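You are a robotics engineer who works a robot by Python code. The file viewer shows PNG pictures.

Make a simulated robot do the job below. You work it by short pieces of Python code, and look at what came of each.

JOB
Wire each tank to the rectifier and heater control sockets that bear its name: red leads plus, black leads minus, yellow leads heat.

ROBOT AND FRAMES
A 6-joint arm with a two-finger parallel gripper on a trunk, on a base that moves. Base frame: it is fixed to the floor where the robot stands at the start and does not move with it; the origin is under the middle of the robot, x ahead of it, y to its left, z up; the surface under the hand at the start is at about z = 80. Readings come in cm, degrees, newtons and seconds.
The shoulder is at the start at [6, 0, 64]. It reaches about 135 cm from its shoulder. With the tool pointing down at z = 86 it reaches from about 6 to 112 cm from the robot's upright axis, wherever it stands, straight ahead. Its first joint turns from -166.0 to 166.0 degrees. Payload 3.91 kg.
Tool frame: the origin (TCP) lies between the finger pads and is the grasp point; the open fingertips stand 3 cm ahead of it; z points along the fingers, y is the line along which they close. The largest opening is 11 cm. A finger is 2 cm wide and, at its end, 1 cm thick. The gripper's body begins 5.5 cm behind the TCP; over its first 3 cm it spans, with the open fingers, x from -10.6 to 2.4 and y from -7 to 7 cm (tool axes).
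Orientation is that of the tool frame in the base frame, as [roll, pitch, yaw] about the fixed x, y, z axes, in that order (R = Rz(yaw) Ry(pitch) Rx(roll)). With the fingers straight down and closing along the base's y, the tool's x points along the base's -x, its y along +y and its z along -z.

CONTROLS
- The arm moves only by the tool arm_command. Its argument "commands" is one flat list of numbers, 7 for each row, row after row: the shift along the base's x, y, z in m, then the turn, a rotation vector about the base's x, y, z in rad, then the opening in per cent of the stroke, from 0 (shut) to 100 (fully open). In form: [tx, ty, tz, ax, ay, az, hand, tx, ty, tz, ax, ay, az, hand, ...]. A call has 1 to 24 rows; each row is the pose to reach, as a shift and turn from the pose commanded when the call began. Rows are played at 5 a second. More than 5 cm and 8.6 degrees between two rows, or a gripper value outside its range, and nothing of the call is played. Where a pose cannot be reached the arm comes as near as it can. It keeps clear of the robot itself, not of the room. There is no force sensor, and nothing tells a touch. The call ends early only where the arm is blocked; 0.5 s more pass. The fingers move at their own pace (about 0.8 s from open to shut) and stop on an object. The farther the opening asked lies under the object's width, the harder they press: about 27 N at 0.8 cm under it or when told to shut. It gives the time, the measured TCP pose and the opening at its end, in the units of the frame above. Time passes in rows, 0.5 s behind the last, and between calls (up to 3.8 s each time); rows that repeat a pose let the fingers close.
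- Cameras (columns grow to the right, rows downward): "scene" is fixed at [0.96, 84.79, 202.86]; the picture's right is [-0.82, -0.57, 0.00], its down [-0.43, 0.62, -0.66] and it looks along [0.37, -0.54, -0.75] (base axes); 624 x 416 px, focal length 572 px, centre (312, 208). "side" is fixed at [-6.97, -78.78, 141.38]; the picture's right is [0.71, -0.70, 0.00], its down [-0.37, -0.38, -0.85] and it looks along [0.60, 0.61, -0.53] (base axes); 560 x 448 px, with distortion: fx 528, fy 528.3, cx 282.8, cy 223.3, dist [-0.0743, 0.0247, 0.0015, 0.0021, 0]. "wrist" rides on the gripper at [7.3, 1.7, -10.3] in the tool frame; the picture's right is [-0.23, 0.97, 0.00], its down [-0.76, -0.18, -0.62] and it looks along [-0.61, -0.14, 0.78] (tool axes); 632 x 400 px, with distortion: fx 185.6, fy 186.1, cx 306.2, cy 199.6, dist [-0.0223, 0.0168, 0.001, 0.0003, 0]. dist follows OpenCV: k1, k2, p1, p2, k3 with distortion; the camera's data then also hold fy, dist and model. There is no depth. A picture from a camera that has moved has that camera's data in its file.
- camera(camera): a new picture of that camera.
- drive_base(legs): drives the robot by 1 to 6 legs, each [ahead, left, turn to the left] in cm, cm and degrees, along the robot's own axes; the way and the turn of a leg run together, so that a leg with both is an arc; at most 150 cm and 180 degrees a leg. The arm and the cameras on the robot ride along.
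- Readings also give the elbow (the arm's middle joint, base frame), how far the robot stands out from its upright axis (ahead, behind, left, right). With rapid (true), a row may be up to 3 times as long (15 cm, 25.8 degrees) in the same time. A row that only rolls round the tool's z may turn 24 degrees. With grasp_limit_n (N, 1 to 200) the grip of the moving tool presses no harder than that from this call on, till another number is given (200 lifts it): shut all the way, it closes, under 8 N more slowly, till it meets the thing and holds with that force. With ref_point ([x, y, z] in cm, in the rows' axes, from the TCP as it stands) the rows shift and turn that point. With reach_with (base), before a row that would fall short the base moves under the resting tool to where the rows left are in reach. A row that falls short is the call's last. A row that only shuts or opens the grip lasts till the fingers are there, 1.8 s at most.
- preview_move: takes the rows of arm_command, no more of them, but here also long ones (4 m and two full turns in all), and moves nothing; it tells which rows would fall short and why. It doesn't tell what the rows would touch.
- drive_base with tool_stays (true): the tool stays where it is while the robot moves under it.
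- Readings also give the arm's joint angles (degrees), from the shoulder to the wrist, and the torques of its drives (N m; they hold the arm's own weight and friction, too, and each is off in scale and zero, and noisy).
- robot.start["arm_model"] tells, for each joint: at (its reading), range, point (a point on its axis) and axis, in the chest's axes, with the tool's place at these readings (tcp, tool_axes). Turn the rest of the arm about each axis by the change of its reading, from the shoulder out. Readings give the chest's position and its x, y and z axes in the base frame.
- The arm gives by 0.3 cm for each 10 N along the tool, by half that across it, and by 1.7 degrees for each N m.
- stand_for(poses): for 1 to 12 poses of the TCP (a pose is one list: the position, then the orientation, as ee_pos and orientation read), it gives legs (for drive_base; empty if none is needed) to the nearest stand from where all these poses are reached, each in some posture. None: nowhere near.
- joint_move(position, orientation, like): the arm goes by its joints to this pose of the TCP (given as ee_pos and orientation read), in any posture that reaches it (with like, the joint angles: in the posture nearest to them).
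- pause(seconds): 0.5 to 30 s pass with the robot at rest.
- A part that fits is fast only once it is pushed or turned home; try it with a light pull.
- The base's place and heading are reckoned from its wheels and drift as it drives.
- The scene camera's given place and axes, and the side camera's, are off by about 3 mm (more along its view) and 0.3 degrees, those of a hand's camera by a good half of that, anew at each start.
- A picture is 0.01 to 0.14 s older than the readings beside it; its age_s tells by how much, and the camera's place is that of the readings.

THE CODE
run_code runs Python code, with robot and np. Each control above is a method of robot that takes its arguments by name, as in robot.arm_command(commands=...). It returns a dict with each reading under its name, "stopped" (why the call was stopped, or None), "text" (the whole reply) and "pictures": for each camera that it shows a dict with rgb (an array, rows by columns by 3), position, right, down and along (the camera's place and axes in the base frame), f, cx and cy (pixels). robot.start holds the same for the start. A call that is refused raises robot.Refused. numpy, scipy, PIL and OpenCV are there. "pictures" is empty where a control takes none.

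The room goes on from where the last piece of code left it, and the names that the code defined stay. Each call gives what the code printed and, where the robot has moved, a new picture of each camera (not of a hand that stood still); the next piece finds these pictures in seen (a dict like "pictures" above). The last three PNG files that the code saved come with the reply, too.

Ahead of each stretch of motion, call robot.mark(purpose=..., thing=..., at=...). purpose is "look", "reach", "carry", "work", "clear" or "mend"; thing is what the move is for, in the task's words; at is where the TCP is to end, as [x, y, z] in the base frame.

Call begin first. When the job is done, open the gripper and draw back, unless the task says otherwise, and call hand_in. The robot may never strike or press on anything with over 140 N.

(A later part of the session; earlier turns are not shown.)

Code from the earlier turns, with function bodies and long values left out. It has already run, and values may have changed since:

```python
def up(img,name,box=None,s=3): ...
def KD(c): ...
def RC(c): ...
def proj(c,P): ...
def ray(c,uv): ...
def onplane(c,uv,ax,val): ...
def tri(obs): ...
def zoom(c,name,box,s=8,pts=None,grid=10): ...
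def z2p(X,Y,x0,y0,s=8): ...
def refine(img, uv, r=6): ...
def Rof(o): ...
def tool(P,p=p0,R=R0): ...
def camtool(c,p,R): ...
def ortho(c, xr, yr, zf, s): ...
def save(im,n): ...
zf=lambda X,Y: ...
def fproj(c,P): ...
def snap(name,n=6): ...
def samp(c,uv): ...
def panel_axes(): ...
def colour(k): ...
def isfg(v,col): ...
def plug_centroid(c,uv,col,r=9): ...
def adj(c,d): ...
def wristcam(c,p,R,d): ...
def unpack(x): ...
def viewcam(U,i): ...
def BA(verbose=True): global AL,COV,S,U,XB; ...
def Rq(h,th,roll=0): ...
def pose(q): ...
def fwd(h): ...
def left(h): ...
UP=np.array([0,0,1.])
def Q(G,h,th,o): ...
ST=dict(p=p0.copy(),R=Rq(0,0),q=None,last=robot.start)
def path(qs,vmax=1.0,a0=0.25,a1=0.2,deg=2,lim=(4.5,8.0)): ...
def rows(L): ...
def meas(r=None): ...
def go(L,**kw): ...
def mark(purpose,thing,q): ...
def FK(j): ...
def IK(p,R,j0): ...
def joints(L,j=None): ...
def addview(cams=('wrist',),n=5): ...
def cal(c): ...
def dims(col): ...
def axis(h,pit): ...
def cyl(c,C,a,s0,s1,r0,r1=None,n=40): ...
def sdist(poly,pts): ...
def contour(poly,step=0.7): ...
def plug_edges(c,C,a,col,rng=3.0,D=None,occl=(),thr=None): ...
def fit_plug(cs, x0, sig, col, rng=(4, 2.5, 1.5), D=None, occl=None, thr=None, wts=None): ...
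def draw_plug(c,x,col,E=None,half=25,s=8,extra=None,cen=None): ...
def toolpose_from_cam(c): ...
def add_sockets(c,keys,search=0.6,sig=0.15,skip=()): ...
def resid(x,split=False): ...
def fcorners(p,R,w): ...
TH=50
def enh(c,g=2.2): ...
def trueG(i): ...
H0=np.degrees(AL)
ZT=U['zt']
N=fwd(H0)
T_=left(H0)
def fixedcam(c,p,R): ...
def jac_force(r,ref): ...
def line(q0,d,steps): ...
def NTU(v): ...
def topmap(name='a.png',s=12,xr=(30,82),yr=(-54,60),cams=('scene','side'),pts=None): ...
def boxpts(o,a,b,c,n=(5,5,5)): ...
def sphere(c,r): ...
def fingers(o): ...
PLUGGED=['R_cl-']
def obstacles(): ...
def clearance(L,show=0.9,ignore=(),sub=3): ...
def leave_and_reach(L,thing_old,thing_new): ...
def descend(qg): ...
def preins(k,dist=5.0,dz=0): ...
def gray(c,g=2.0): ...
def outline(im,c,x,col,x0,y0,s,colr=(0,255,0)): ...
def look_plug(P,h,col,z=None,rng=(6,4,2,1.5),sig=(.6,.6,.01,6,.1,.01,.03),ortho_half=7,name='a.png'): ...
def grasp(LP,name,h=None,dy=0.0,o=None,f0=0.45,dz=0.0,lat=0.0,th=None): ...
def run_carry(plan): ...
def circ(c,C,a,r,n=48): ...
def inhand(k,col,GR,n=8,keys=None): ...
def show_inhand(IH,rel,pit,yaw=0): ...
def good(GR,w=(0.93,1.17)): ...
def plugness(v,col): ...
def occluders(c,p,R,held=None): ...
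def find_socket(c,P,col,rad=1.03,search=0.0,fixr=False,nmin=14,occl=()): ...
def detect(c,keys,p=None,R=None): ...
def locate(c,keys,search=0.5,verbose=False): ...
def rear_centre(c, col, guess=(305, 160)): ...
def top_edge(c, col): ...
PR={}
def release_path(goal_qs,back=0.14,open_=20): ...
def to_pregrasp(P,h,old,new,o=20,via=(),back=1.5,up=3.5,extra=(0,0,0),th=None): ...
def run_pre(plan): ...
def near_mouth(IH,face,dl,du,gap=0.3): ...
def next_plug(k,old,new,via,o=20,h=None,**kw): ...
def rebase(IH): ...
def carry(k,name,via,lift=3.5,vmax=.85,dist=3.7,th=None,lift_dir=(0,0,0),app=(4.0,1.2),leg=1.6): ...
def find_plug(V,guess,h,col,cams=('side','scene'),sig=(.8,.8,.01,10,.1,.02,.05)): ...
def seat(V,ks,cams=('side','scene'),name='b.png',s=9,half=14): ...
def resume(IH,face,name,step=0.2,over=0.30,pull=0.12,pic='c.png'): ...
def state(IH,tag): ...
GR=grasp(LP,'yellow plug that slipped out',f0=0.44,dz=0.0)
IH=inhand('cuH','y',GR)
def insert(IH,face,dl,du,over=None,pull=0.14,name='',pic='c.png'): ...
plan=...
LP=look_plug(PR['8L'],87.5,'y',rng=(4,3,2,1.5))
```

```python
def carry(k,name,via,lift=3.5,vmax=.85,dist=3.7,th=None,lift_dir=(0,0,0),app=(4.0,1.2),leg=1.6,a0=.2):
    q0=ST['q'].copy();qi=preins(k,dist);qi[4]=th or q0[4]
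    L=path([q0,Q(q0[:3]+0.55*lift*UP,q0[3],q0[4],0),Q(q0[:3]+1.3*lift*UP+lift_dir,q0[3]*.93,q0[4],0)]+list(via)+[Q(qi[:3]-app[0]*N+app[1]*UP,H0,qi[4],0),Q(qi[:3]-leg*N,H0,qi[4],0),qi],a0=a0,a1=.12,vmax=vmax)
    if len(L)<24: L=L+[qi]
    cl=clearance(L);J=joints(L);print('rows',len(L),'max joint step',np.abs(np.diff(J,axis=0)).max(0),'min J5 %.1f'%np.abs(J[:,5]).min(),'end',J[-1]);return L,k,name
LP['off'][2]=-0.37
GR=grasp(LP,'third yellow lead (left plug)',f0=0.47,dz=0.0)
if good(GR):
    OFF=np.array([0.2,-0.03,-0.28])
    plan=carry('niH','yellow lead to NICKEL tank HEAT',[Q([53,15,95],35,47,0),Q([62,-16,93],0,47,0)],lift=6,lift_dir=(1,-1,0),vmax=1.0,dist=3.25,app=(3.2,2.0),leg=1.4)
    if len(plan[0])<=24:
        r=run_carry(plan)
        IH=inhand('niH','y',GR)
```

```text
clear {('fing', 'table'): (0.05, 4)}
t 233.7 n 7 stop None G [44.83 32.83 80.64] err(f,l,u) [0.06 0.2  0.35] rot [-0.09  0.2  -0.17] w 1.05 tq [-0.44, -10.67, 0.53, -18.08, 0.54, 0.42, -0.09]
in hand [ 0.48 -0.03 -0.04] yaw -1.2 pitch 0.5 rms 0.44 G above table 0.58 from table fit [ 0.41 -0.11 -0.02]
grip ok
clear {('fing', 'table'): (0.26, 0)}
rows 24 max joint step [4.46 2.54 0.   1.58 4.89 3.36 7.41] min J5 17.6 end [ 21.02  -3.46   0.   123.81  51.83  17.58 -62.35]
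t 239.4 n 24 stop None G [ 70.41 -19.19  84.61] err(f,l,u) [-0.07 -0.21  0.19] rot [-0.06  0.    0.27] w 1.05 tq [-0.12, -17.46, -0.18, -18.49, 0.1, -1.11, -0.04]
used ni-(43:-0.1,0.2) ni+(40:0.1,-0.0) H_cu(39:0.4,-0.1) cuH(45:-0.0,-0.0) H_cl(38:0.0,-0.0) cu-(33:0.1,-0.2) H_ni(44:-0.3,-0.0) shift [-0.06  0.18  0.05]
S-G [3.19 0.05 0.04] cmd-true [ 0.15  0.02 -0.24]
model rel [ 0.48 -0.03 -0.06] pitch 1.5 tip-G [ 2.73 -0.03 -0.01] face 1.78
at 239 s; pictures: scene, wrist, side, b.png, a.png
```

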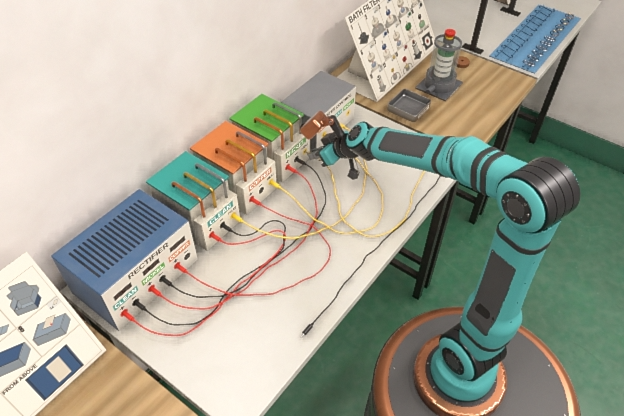

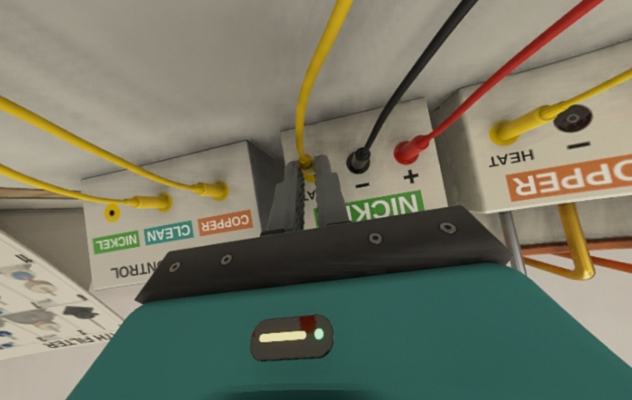

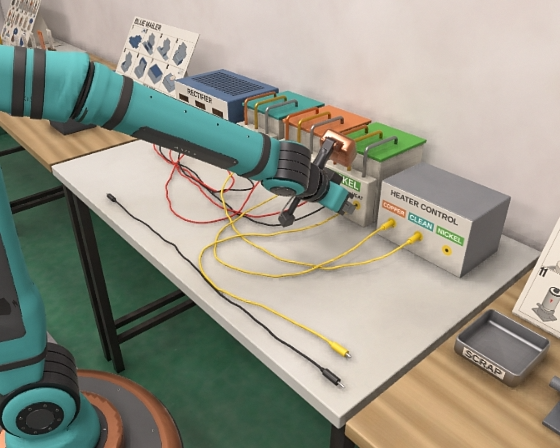

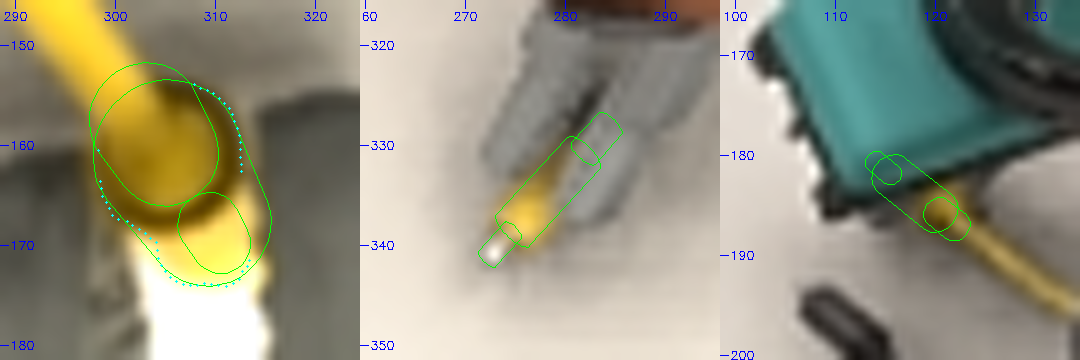

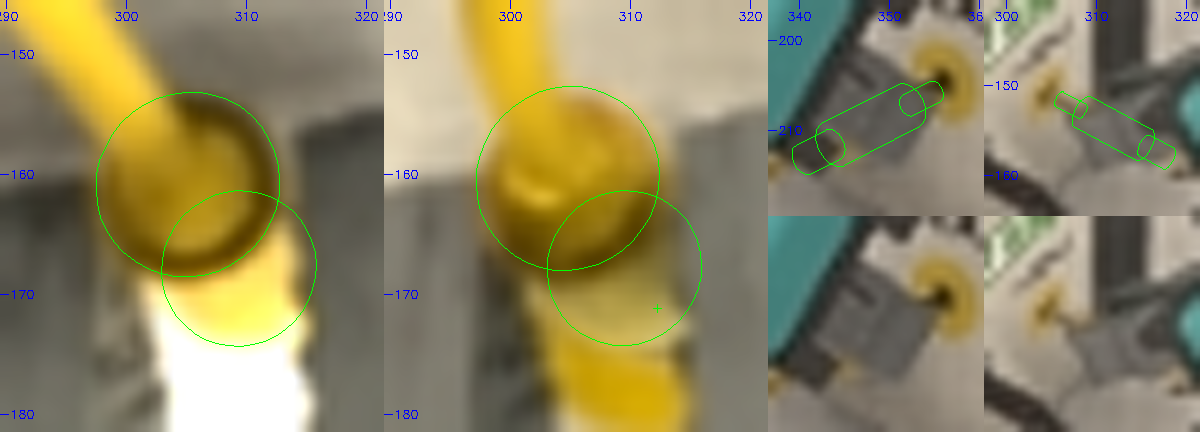

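```python
if insert(IH,1.78,0.0,0.0,name='yellow plug in NICKEL tank HEAT'):
    V=addview(('side',),5);g=onplane(cal(V['side']),(340,350),2,ZT+.56);print(g)
    PR['8R']=np.r_[g,-88,0];OFF=np.array([0.08,0.05,-0.28])
    LP=next_plug('8R','yellow plug in NICKEL tank HEAT','NICKEL heat lead (other plug)',[Q([60,-23,94],-15,42,20),Q([45,-35,93],-70,46,20)],o=20,cams=('side',))
```

```text
t 240.5 n 4 stop None G [ 70.96 -19.08  84.64] err(f,l,u) [-0.44 -0.11  0.17] rot [-0.12  0.11  0.1 ] w 1.08 tq [-2.86, -16.35, 0.46, -22.09, 0.4, -0.99, -0.18]
entered: S-G [ 2.53 -0.    0.01] lag [ 0.25 -0.    0.01] plug shift px -0.06 force [8.77 2.21 0.8 ]
t 241.5 n 4 stop None G [ 71.61 -19.15  84.55] err(f,l,u) [-0.65 -0.16  0.13] rot [-0.04  0.4   0.17] w 1.08 tq [-3.29, -15.42, 0.01, -24.32, 0.96, -2.51, -0.45]
pressed: S-G [ 1.92  0.01 -0.01] lag [ 0.5   0.01 -0.06] plug shift px 0.00 force [14.6   1.18  1.09]
t 242.2 n 2 stop None G [ 71.61 -19.15  84.53] err(f,l,u) [-0.   -0.16  0.08] rot [-0.05  0.2   0.17] w 1.08 tq [1.01, -20.58, 0.59, -19.58, -0.5, -0.95, 0.6]
pulled:  S-G [ 1.92  0.01 -0.01] lag [-0.14  0.01 -0.02] plug shift px -0.06 force [-3.99 -0.7   3.55]
HELD
[ 41.4  -42.25  80.65]
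8R [ 41.47 -42.05  80.65 -90.33   0.     0.65   2.59] moved [0.07 0.2 ] 0.17
clear {('fing', 'table'): (0.11, 19), ('fing', 'nibox'): (0.57, 0), ('fing', 'plugni-'): (1.09, 0), ('fing', 'plugniH'): (-0.03, 0)}
rows 19 J [[ 20.53  -2.34   0.   122.61  51.05  17.3  -61.27]
 [ 28.36 -18.71   0.   125.48 -27.2   33.71  38.59]
 [ 32.49 -11.38   0.   131.83 -61.82  47.37  97.28]]
t 242.9 n 1 stop None G [ 71.67 -19.24  84.74] err(f,l,u) [-0.08 -0.24  0.28] rot [ 0.06 -0.    0.23] w 2.18 tq [-0.46, -18.72, 0.47, -19.53, 0.09, -1.06, -0.18]
t 246.9 n 18 stop None G [ 41.52 -40.    84.39] err(f,l,u) [-0.02 -0.05  0.48] rot [-0.1   0.06  0.06] w 2.18 tq [-0.1, -10.27, 0.49, -18.99, -0.81, -0.09, -0.03]
used  shift [0. 0. 0.]
plug [ 41.58 -42.09  80.65 -90.51   0.02   0.56   2.62] vs guess [ 0.1  -0.04] rms 0.40 n 69 cmd-true [ 0.05 -0.02 -0.48]
at 247 s; pictures: scene, wrist, side, c.png, a.png
```

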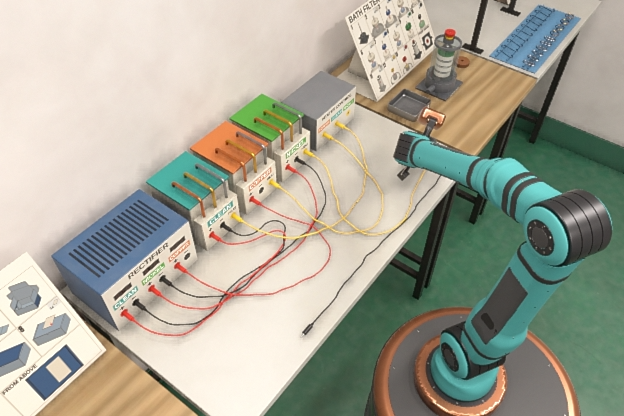

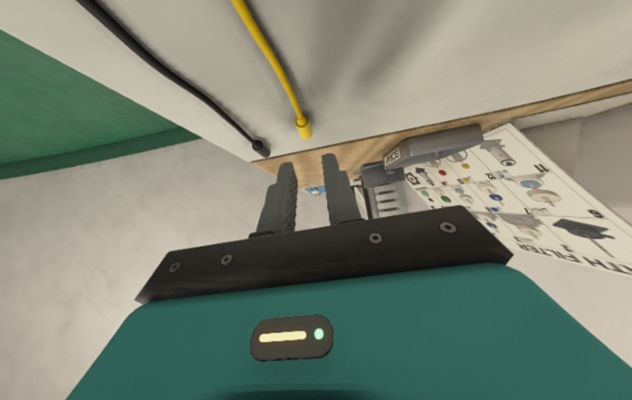

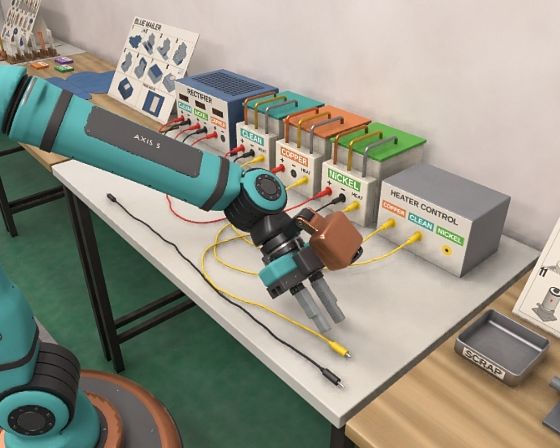

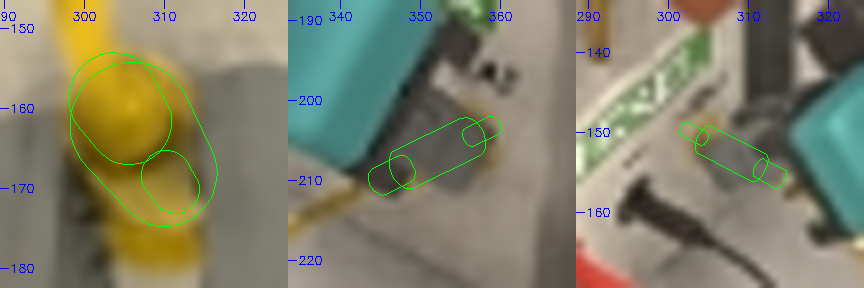

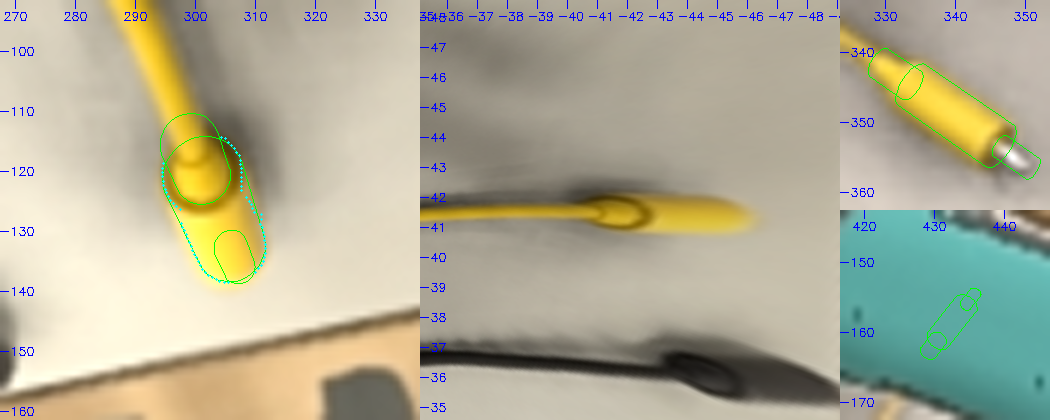

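```python
LP['off'][2]=-0.35
GR=grasp(LP,'NICKEL heat lead (other plug)',f0=0.47,dz=0.0)
if good(GR):
    OFF=np.array([0.2,-0.04,-0.26])
    plan=carry('H_ni','yellow lead to heater control NICKEL',[Q([53,-42,88],-35,41,0)],lift=3.5,lift_dir=(1,0,0),vmax=.9,dist=3.3)
    r=run_carry(plan)
    IH=inhand('H_ni','y',GR)
```

```text
clear {('fing', 'table'): (-0.0, 4)}
t 248.8 n 7 stop None G [ 41.58 -41.73  80.56] err(f,l,u) [ 0.09 -0.05  0.25] rot [0.   0.06 0.23] w 1.03 tq [-0.06, -12.51, 0.88, -18.03, -0.88, 0.09, -0.06]
in hand [ 0.48 -0.01 -0.11] yaw -1.4 pitch -1.2 rms 0.24 G above table 0.47 from table fit [0.36 0.   0.09]
grip ok
clear {('fing', 'table'): (0.27, 0)}
rows 20 max joint step [ 1.39  2.21  0.    1.53 14.96  5.09 19.65] min J5 21.7 end [ 41.69   6.71   0.   112.33  60.43  33.44 -83.07]
t 253.2 n 20 stop None G [ 69.12 -41.77  84.65] err(f,l,u) [-0.14  0.04  0.2 ] rot [-0.14 -0.19  0.1 ] w 1.03 tq [-0.63, -26.25, 0.64, -19.78, 0.24, -0.14, 0.02]
used H_cl(42:-0.1,0.0) H_cu(43:0.1,-0.1) shift [-0.08  0.   -0.01]
S-G [ 3.32 -0.01  0.07] cmd-true [ 0.22 -0.05 -0.19]
model rel [ 0.48 -0.01 -0.13] pitch 1.5 tip-G [ 2.73 -0.01 -0.07] face 1.78
at 253 s; pictures: scene, wrist, side, b.png, a.png
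```

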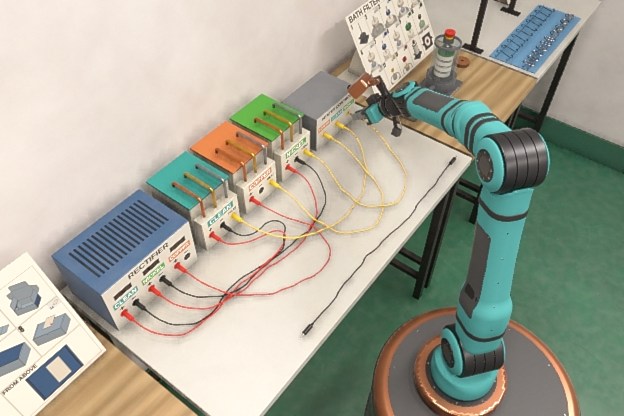

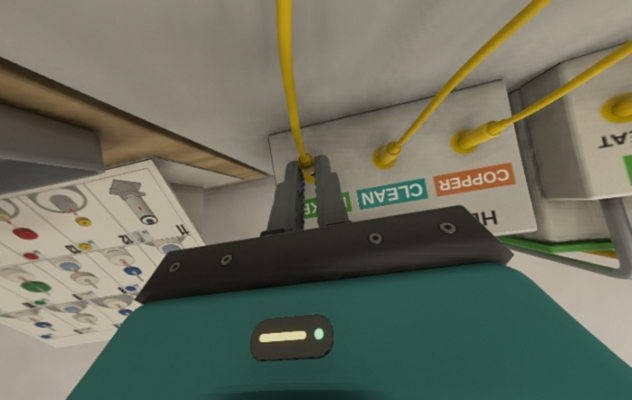

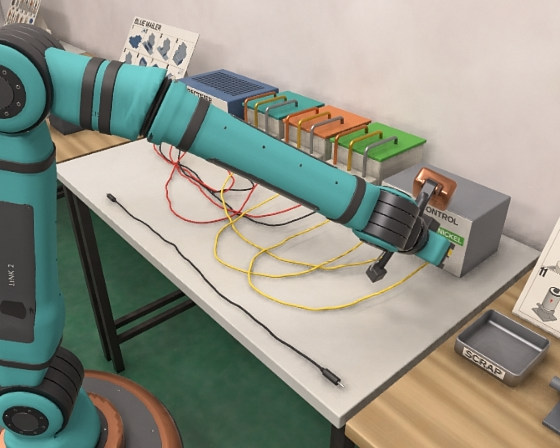

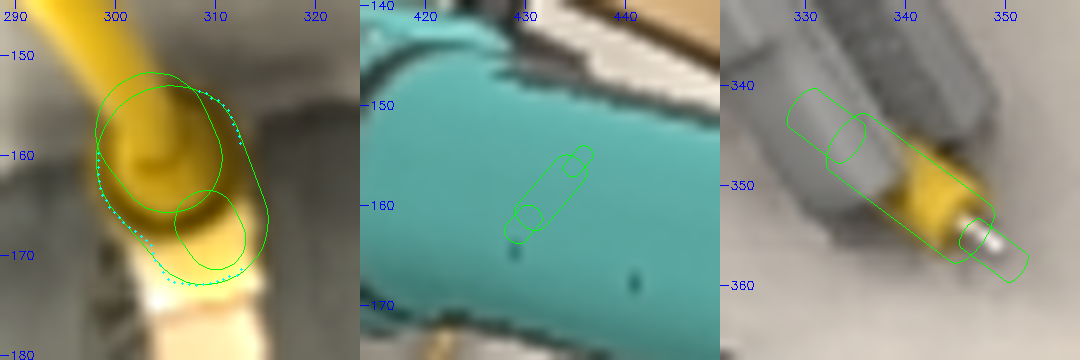

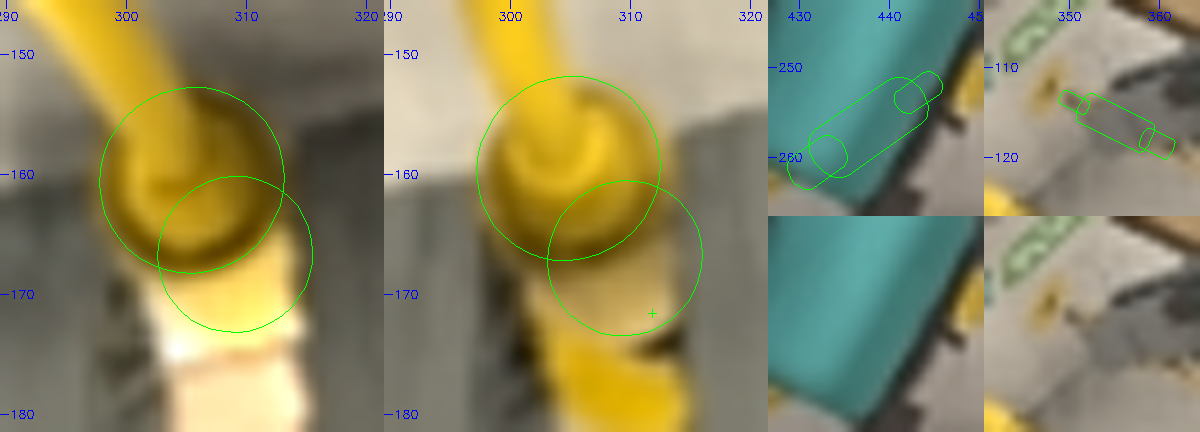

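```python
import inspect
print(ST['q'], OFF, PLUGGED)
print({k:(v if not isinstance(v,dict) else '...') for k,v in IH.items()})
V=addview(('side','scene','wrist'))
```

```text
[ 69.26 -41.81  84.44  -2.95  50.     0.  ] [ 0.2  -0.04 -0.26] ['R_cl-', 'R_cl+', 'R_ni-', 'R_ni+', 'R_cu+', 'cl-', 'cl+', 'ni-', 'ni+', 'cu+', 'clH', 'H_cl', 'H_cu', 'cuH', 'niH']
{'V': '...', 'c': '...', 'G': array([ 69.04, -41.76,  84.64]), 'k': 'H_ni', 'col': 'y', 'ref': '...', 'GR': '...'}
at 253 s; pictures: none, as the robot has not moved
```

```python
IH=near_mouth(IH,1.78,0.0,-0.10,gap=0.25)
show_inhand(IH,IH['GR']['rel']+[0,0,-.02],1.5)
```

```text
t 254.2 n 3 stop None G [ 69.63 -41.88  84.9 ] err(f,l,u) [ 0.03 -0.04  0.29] rot [-0.07 -0.1   0.07] w 1.03 tq [0.02, -26.27, 0.23, -20.38, 0.27, -0.41, -0.07]
at mouth S-G [ 2.87  0.03 -0.16] cmd-true [ 0.11 -0.01 -0.26]
model rel [ 0.48 -0.01 -0.13] pitch 1.5 tip-G [ 2.73 -0.01 -0.07] face 1.78
at 254 s; pictures: scene, wrist, side, a.png
```

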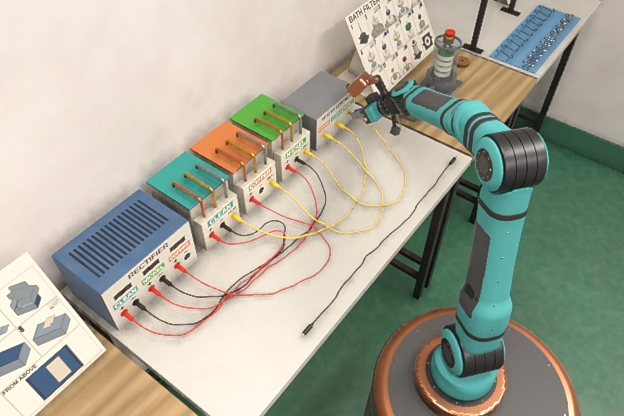

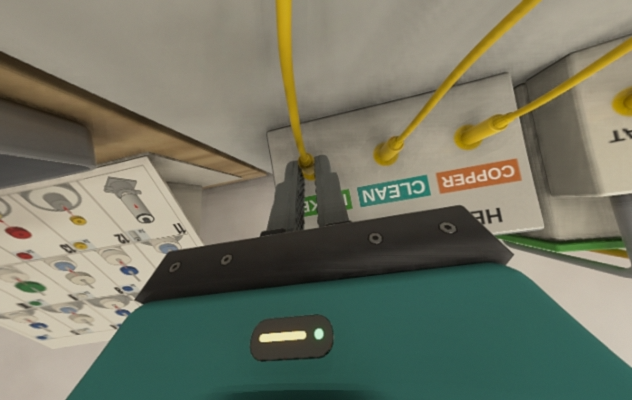

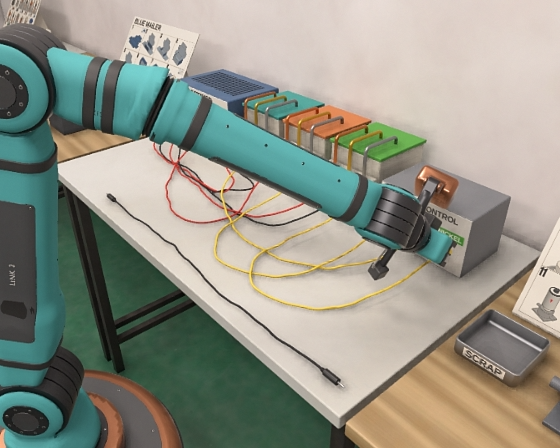

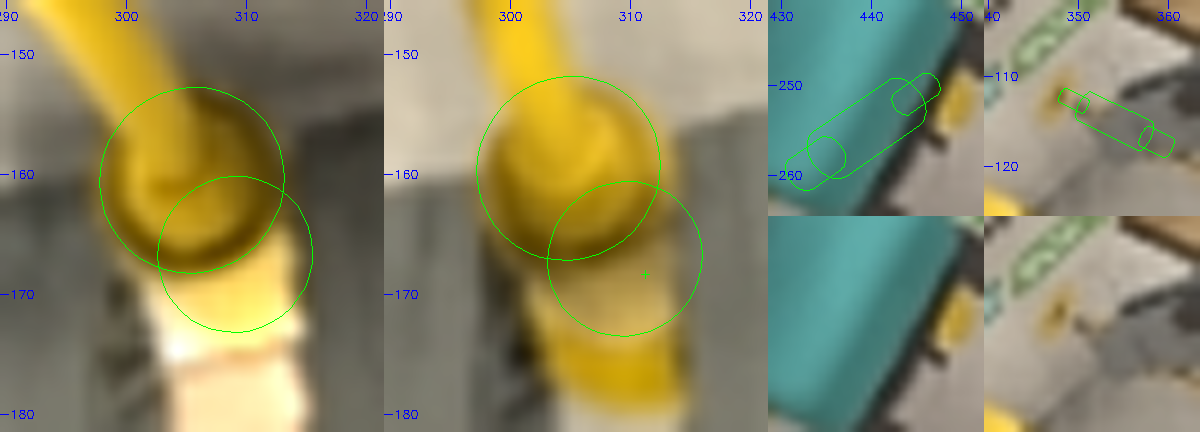

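```python
ok=insert(IH,1.78,0.01,-0.12,name='yellow plug in heater control NICKEL')
```

```text
t 255.3 n 4 stop None G [ 69.98 -41.9   84.85] err(f,l,u) [-0.21 -0.06  0.28] rot [-0.13  0.01 -0.  ] w 1.08 tq [-1.9, -25.65, 0.56, -20.84, 0.71, -0.72, 0.08]
entered: S-G [ 2.56 -0.08 -0.14] lag [ 0.28 -0.09 -0.02] plug shift px 0.38 force [ 3.4   0.81 -0.33]
t 256.4 n 4 stop None G [ 70.7  -42.05  84.83] err(f,l,u) [-0.34 -0.17  0.32] rot [-0.11  0.31 -0.1 ] w 1.08 tq [-5.15, -25.93, -0.16, -21.19, 0.97, -0.37, -0.14]
pressed: S-G [ 1.85 -0.02 -0.14] lag [ 0.43 -0.03 -0.07] plug shift px 0.38 force [6.29 3.92 0.09]
t 257.0 n 2 stop None G [ 70.7  -42.05  84.82] err(f,l,u) [ 0.23 -0.17  0.26] rot [-0.27 -0.19 -0.16] w 1.08 tq [-0.55, -27.47, 0.6, -17.53, 0.2, 0.81, -0.07]
pulled:  S-G [ 1.82 -0.02 -0.13] lag [-0.17 -0.03 -0.02] plug shift px 0.38 force [-5.63  4.21 -0.35]
HELD
at 257 s; pictures: scene, wrist, side, c.png
```

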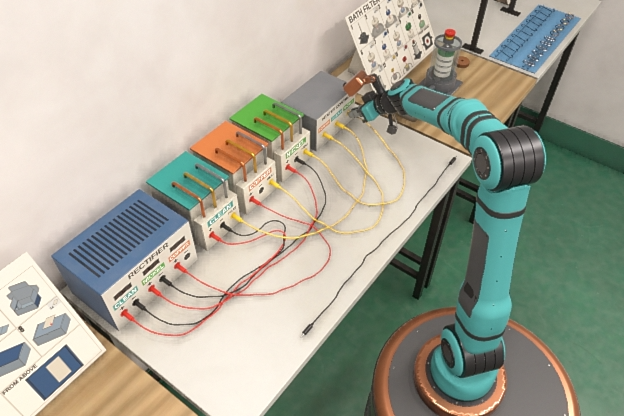

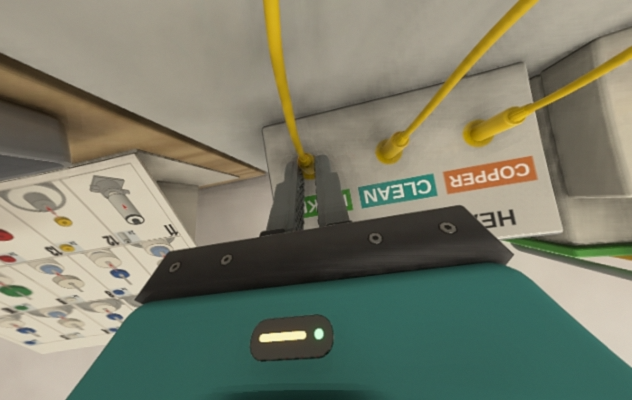

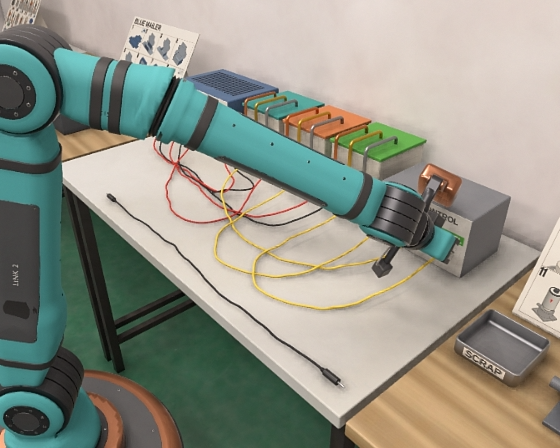

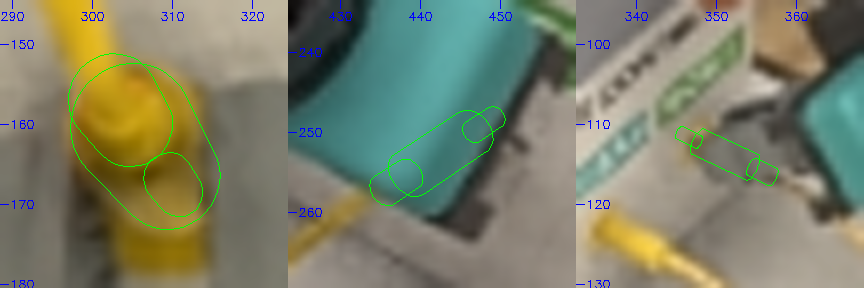

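```python
V=addview(('side','scene'),6)
for k in ['9R','9L']:
    x,im,rms=find_plug(V,PR[k],PR[k][3],'k',cams=('side','scene'));print(k,x,'moved',x[:2]-PR[k][:2],round(rms,2));PR[k]=x
    save(np.hstack([draw_plug(cal(V['side']),x,'k',half=20,s=9),draw_plug(cal(V['scene']),x,'k',half=20,s=9)]),k+'.png')
topmap('t.png',s=10)
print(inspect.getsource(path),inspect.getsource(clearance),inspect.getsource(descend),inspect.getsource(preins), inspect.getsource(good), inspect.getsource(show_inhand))
print(S['cu-'],S['R_cu-'])
```

```text
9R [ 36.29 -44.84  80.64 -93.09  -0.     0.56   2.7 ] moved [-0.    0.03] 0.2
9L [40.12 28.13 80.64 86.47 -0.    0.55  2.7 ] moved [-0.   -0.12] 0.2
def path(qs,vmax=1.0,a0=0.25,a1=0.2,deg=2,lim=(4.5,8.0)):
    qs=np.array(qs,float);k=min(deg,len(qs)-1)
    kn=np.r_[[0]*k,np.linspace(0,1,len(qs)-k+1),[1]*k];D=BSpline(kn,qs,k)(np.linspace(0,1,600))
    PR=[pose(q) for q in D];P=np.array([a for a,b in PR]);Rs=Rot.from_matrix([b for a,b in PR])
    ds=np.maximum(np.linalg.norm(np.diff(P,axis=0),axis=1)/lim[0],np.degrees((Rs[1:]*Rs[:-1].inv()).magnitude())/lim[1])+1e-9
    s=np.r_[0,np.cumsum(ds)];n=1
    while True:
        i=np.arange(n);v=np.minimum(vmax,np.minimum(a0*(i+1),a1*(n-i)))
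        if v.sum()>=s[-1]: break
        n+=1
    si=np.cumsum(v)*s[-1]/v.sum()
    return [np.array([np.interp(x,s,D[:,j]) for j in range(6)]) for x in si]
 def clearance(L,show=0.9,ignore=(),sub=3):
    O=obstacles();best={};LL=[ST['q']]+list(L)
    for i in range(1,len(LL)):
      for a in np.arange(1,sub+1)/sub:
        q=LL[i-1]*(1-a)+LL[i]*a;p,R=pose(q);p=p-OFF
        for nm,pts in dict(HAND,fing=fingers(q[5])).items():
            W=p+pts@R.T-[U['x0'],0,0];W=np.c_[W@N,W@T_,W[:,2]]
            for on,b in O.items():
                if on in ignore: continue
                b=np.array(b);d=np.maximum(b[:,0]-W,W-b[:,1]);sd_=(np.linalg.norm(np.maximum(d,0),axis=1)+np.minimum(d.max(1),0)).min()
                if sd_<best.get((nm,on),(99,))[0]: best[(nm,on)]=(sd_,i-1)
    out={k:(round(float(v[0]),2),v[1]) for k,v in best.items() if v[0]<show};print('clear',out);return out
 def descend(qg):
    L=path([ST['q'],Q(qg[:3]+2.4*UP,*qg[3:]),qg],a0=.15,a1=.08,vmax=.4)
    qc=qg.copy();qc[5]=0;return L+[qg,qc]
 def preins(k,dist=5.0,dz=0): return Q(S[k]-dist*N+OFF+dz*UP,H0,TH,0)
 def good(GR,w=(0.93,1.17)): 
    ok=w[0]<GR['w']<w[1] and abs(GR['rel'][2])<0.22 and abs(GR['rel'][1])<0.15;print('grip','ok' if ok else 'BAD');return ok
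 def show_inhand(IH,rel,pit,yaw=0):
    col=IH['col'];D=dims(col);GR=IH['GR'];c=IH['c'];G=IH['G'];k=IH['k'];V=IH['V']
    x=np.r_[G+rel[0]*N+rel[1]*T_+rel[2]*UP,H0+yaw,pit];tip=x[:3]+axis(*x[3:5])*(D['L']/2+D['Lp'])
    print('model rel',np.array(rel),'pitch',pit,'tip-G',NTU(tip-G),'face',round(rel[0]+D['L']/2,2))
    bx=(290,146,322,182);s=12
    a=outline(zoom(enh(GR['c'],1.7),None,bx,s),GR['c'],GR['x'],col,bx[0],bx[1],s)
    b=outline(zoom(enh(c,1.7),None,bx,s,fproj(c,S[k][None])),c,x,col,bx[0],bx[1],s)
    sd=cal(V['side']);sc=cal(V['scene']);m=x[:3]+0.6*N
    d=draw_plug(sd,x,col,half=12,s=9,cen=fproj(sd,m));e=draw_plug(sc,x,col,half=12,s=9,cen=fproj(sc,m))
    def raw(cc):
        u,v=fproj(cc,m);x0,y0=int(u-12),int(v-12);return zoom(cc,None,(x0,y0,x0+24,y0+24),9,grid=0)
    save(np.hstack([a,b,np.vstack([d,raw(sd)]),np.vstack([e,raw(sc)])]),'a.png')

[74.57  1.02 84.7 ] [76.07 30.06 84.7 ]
at 257 s; pictures: 9R.png, 9L.png, t.png
```

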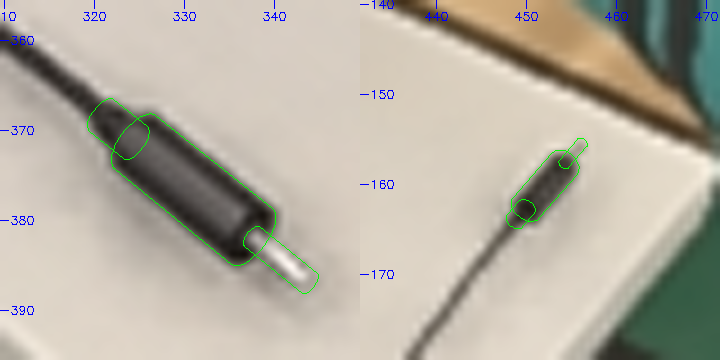

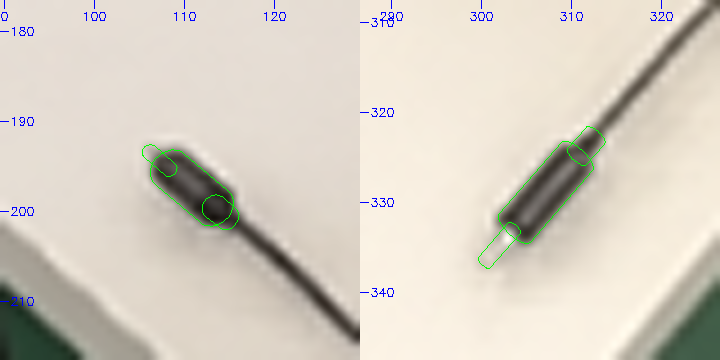

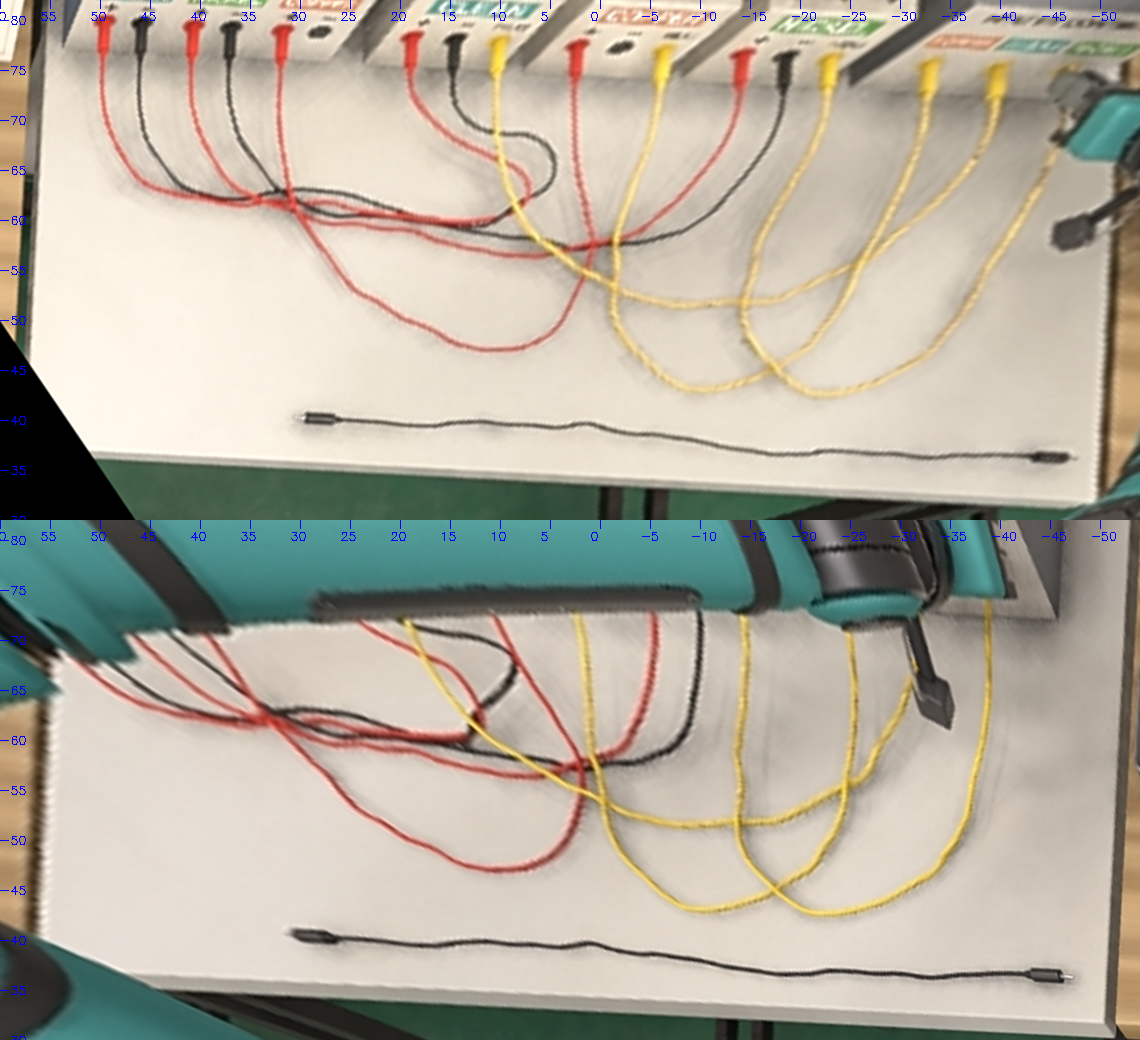

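```python
OFF=np.array([0.08,0.05,-0.33])
x=PR['9R']
plan=to_pregrasp(x,x[3],'yellow plug in heater control NICKEL','black lead for COPPER minus',o=20,via=[Q([60,-42.5,92],-14,TH,20),Q([43,-42.5,91],-70,TH,20)])
L=plan[0];J=joints(L)
for q,j in zip(L,J): print(q.round(1),j.round(0))
```

```text
clear {('fing', 'heater'): (0.53, 0), ('fing', 'table'): (0.11, 19), ('fing', 'plugH_ni'): (-0.08, 0)}
rows 19 J [[ 40.9    7.62   0.   111.07  59.83  33.02 -81.9 ]
 [ 42.27 -13.57   0.   125.42 -21.26  19.76  26.05]
 [ 39.09 -13.24   0.   133.44 -62.04  44.55  94.8 ]]
[ 70.6 -41.9  84.6  -3.   50.   20. ] [ 41.   8.   0. 111.  60.  33. -82.]
[ 69.8 -41.8  85.5  -3.1  50.   20. ] [ 41.   7.   0. 111.  59.  34. -81.]
[ 67.9 -41.9  87.1  -4.4  50.   20. ] [ 42.   5.   0. 112.  57.  34. -78.]
[ 64.8 -42.1  89.3  -7.8  50.   20. ] [ 44.   1.   0. 113.  54.  34. -74.]
[ 61.1 -42.3  90.8 -14.3  50.   20. ] [ 45.  -3.   0. 116.  50.  31. -66.]
[ 58.2 -42.4  91.4 -21.7  50.   20. ] [ 45.  -6.   0. 118.  43.  26. -55.]
[ 55.6 -42.5  91.6 -29.1  50.   20. ] [ 45.  -8.   0. 120.  33.  22. -41.]
[ 53.2 -42.5  91.6 -36.6  50.   20. ] [ 44. -10.   0. 122.  18.  19. -22.]
[ 50.9 -42.5  91.5 -44.   50.   20. ] [ 43. -12.   0. 124.  -2.  18.   2.]
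[ 48.6 -42.5  91.3 -51.5  50.   20. ] [ 42. -14.   0. 125. -21.  20.  26.]
[ 46.4 -42.5  91.  -58.9  50.   20. ] [ 41. -15.   0. 127. -36.  23.  45.]
[ 44.2 -42.4  90.6 -66.4  50.   20. ] [ 40. -15.   0. 128. -45.  28.  59.]
[ 42.  -42.3  90.  -73.7  50.   20. ] [ 40. -16.   0. 129. -51.  34.  69.]
[ 40.2 -42.2  89.2 -79.9  50.   20. ] [ 39. -16.   0. 130. -55.  38.  77.]
[ 38.8 -42.1  88.2 -85.1  50.   20. ] [ 38. -16.   0. 131. -57.  42.  83.]
[ 37.6 -42.1  87.  -89.3  50.   20. ] [ 38. -15.   0. 131. -59.  44.  88.]
[ 36.8 -42.4  85.5 -92.1  50.   20. ] [ 39. -14.   0. 132. -60.  45.  92.]
[ 36.5 -42.6  84.4 -93.   50.   20. ] [ 39. -14.   0. 133. -61.  45.  94.]
[ 36.5 -42.8  83.9 -93.1  50.   20. ] [ 39. -13.   0. 133. -62.  45.  95.]
at 257 s; pictures: none, as the robot has not moved
```

```python
run_pre(plan)
LP=look_plug(x,x[3],'k')
```

```text
t 257.9 n 1 stop None G [ 70.68 -42.09  84.86] err(f,l,u) [ 0.07 -0.21  0.3 ] rot [-0.14 -0.19 -0.  ] w 2.15 tq [-0.22, -26.63, 0.26, -19.27, 0.41, -0.35, 0.0]
t 262.0 n 18 stop None G [ 36.4  -42.9   84.25] err(f,l,u) [ 0.08 -0.07  0.38] rot [-0.29  0.21  0.16] w 2.15 tq [0.7, -8.62, 0.95, -18.86, -0.92, -0.05, -0.02]
used  shift [0. 0. 0.]
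plug [ 36.23 -45.04  80.64 -92.92   0.01   0.56   2.7 ] vs guess [-0.07 -0.21] rms 0.29 n 74 cmd-true [ 0.08  0.08 -0.38]
at 262 s; pictures: scene, wrist, side, a.png
```

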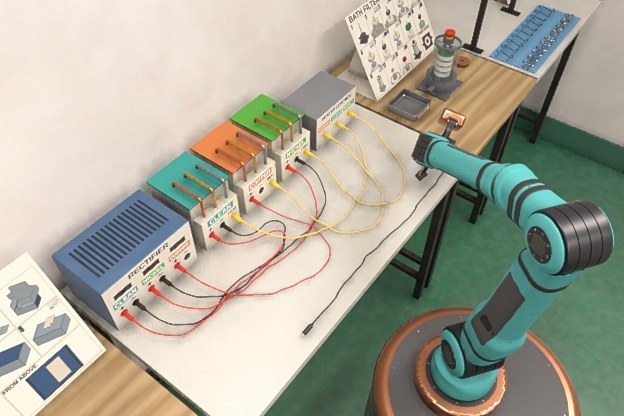

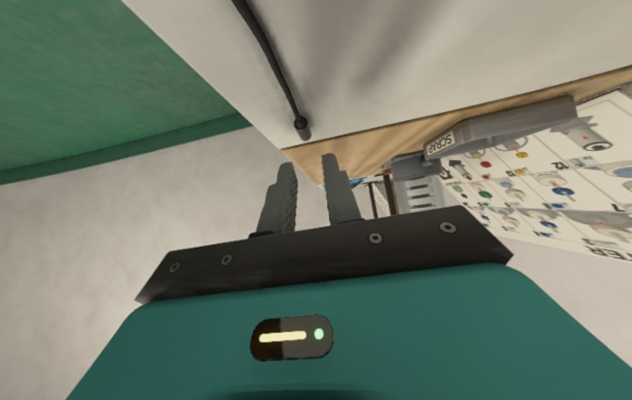

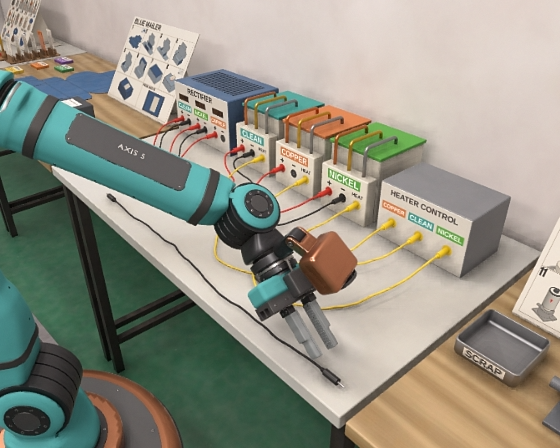

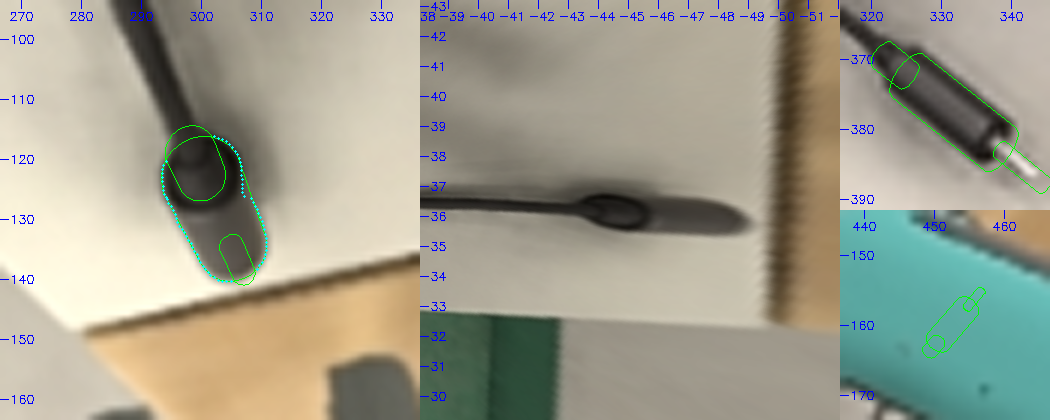

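```python
LP['off'][2]=-0.36
GR=grasp(LP,'black lead for COPPER minus',f0=0.47,dy=-0.1)
good(GR)
```

```text
clear {('fing', 'table'): (0.04, 4)}
t 263.8 n 7 stop None G [ 36.36 -44.45  80.67] err(f,l,u) [0.06 0.03 0.37] rot [ 0.09 -0.13 -0.13] w 1.05 tq [0.21, -10.96, 0.39, -18.35, -0.79, 0.05, 0.03]
in hand [ 0.48 -0.03  0.01] yaw -2.4 pitch -0.7 rms 0.47 G above table 0.58 from table fit [ 0.6  -0.1  -0.02]
grip ok
at 264 s; pictures: scene, wrist, side, b.png
```

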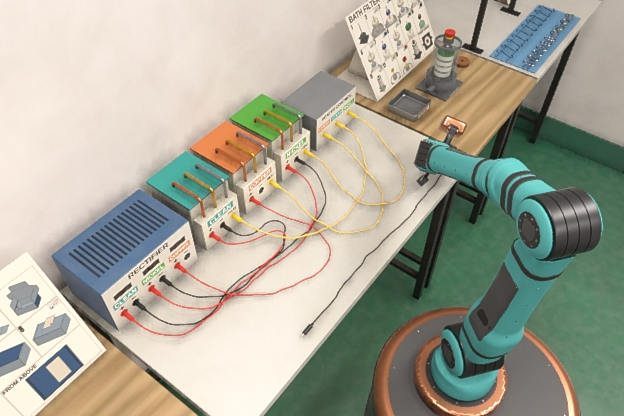

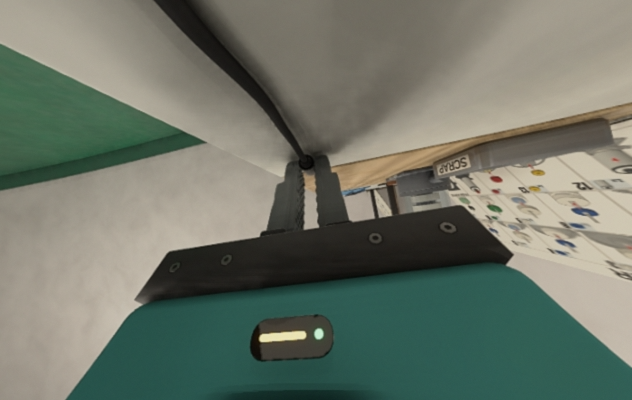

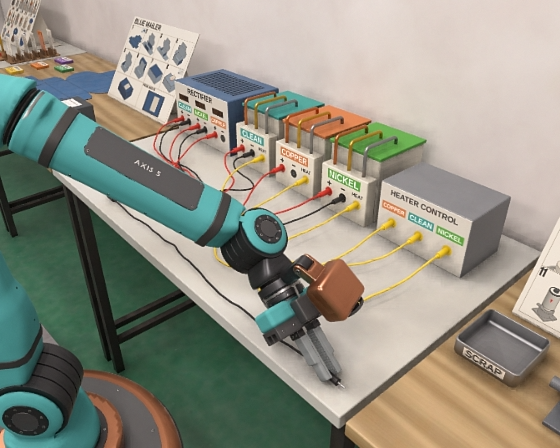

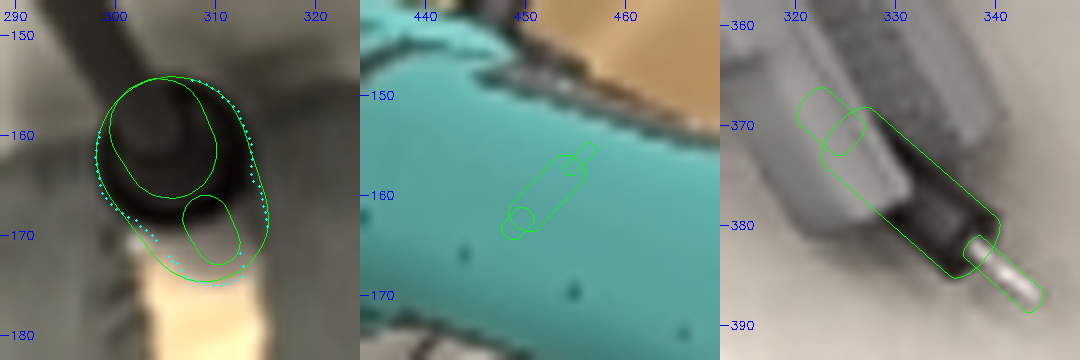

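```python
OFF=np.array([0.2,-0.04,-0.27])
plan=carry('cu-','black plug to COPPER tank minus',[Q([47,-37,92],-62,TH,0),Q([58,-8,95],-16,TH,0)],lift=3.5,lift_dir=(1.5,0.3,0),vmax=.95,dist=3.7,app=(3.2,2.5),leg=1.4)
L=plan[0];J=joints(L)
for q,j in zip(L,J): print(q.round(1),j.round(0))
```

```text
clear {('fing', 'table'): (0.28, 0)}
rows 22 max joint step [4.17 2.7  0.   1.33 4.93 2.81 8.57] min J5 10.6 end [ -2.4   -6.11   0.   126.43 -22.81  10.61  25.89]
[ 36.4 -44.4  81.2 -92.7  50.    0. ] [ 41. -11.   0. 135. -66.  41.  98.]
[ 36.8 -44.3  82.9 -90.9  50.    0. ] [ 41. -12.   0. 134. -64.  41.  94.]
[ 38.1 -43.7  84.8 -86.1  50.    0. ] [ 40. -13.   0. 133. -61.  39.  88.]
[ 40.4 -42.1  86.8 -79.8  50.    0. ] [ 39. -15.   0. 132. -58.  36.  81.]
[ 43.1 -39.9  89.  -72.2  50.    0. ] [ 36. -16.   0. 130. -53.  34.  73.]
[ 45.6 -36.9  90.6 -64.7  50.    0. ] [ 33. -18.   0. 130. -48.  32.  65.]
[ 47.8 -33.2  91.8 -57.2  50.    0. ] [ 30. -20.   0. 130. -43.  31.  57.]
[ 49.7 -29.3  92.6 -50.2  50.    0. ] [ 26. -21.   0. 130. -39.  30.  51.]
[ 51.4 -25.2  93.2 -43.4  50.    0. ] [ 22. -22.   0. 130. -35.  29.  45.]
[ 53.  -21.1  93.6 -36.8  50.    0. ] [ 18. -23.   0. 130. -31.  28.  41.]
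[ 54.7 -17.   93.9 -30.4  50.    0. ] [ 14. -23.   0. 130. -28.  28.  36.]
[ 56.6 -13.   93.8 -24.1  50.    0. ] [ 10. -23.   0. 129. -25.  26.  32.]
[ 58.6  -9.1  93.4 -18.1  50.    0. ] [  6. -21.   0. 129. -23.  25.  28.]
[ 61.   -5.6  92.3 -12.7  50.    0. ] [  3. -19.   0. 128. -20.  22.  26.]
[63.3 -3.  90.7 -9.  50.   0. ] [  0. -16.   0. 128. -20.  19.  24.]
[65.3 -1.1 89.  -6.4 50.   0. ] [ -1. -14.   0. 128. -20.  17.  24.]
[67.1  0.3 87.4 -4.4 50.   0. ] [ -2. -11.   0. 128. -20.  15.  23.]
[68.5  1.2 86.1 -3.1 50.   0. ] [ -3.  -9.   0. 128. -20.  13.  24.]
[69.6  1.2 84.9 -3.  50.   0. ] [ -3.  -8.   0. 128. -22.  11.  25.]
[70.5  1.2 84.5 -3.  50.   0. ] [ -2.  -7.   0. 127. -23.  11.  26.]
[71.1  1.2 84.4 -3.  50.   0. ] [ -2.  -6.   0. 126. -23.  11.  26.]
[71.1  1.2 84.4 -3.  50.   0. ] [ -2.  -6.   0. 126. -23.  11.  26.]
at 264 s; pictures: none, as the robot has not moved
```

```python
run_carry(plan)
IH=inhand('cu-','k',GR)
```

```text
t 268.4 n 22 stop None G [70.9   1.21 84.55] err(f,l,u) [-0.18  0.04  0.11] rot [-0.14 -0.29 -0.2 ] w 1.04 tq [0.64, -14.56, 0.85, -19.64, -0.26, -1.81, -0.01]
used cuH(27:0.3,0.3) cu+(44:-0.1,0.1) ni+(45:0.0,-0.1) clH(38:-0.0,-0.1) ni-(25:-0.1,-0.1) cl-(26:0.1,-0.1) niH(23:-0.2,0.0) cl+(22:0.6,-0.2) H_cu(30:0.0,-0.1) shift [-0.03  0.04 -0.01]
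S-G [ 3.71 -0.05  0.16] cmd-true [ 0.21 -0.09 -0.11]
model rel [ 0.48 -0.03 -0.01] pitch 1.5 tip-G [ 3.13 -0.03  0.06] face 1.83
at 268 s; pictures: scene, wrist, side, a.png
```

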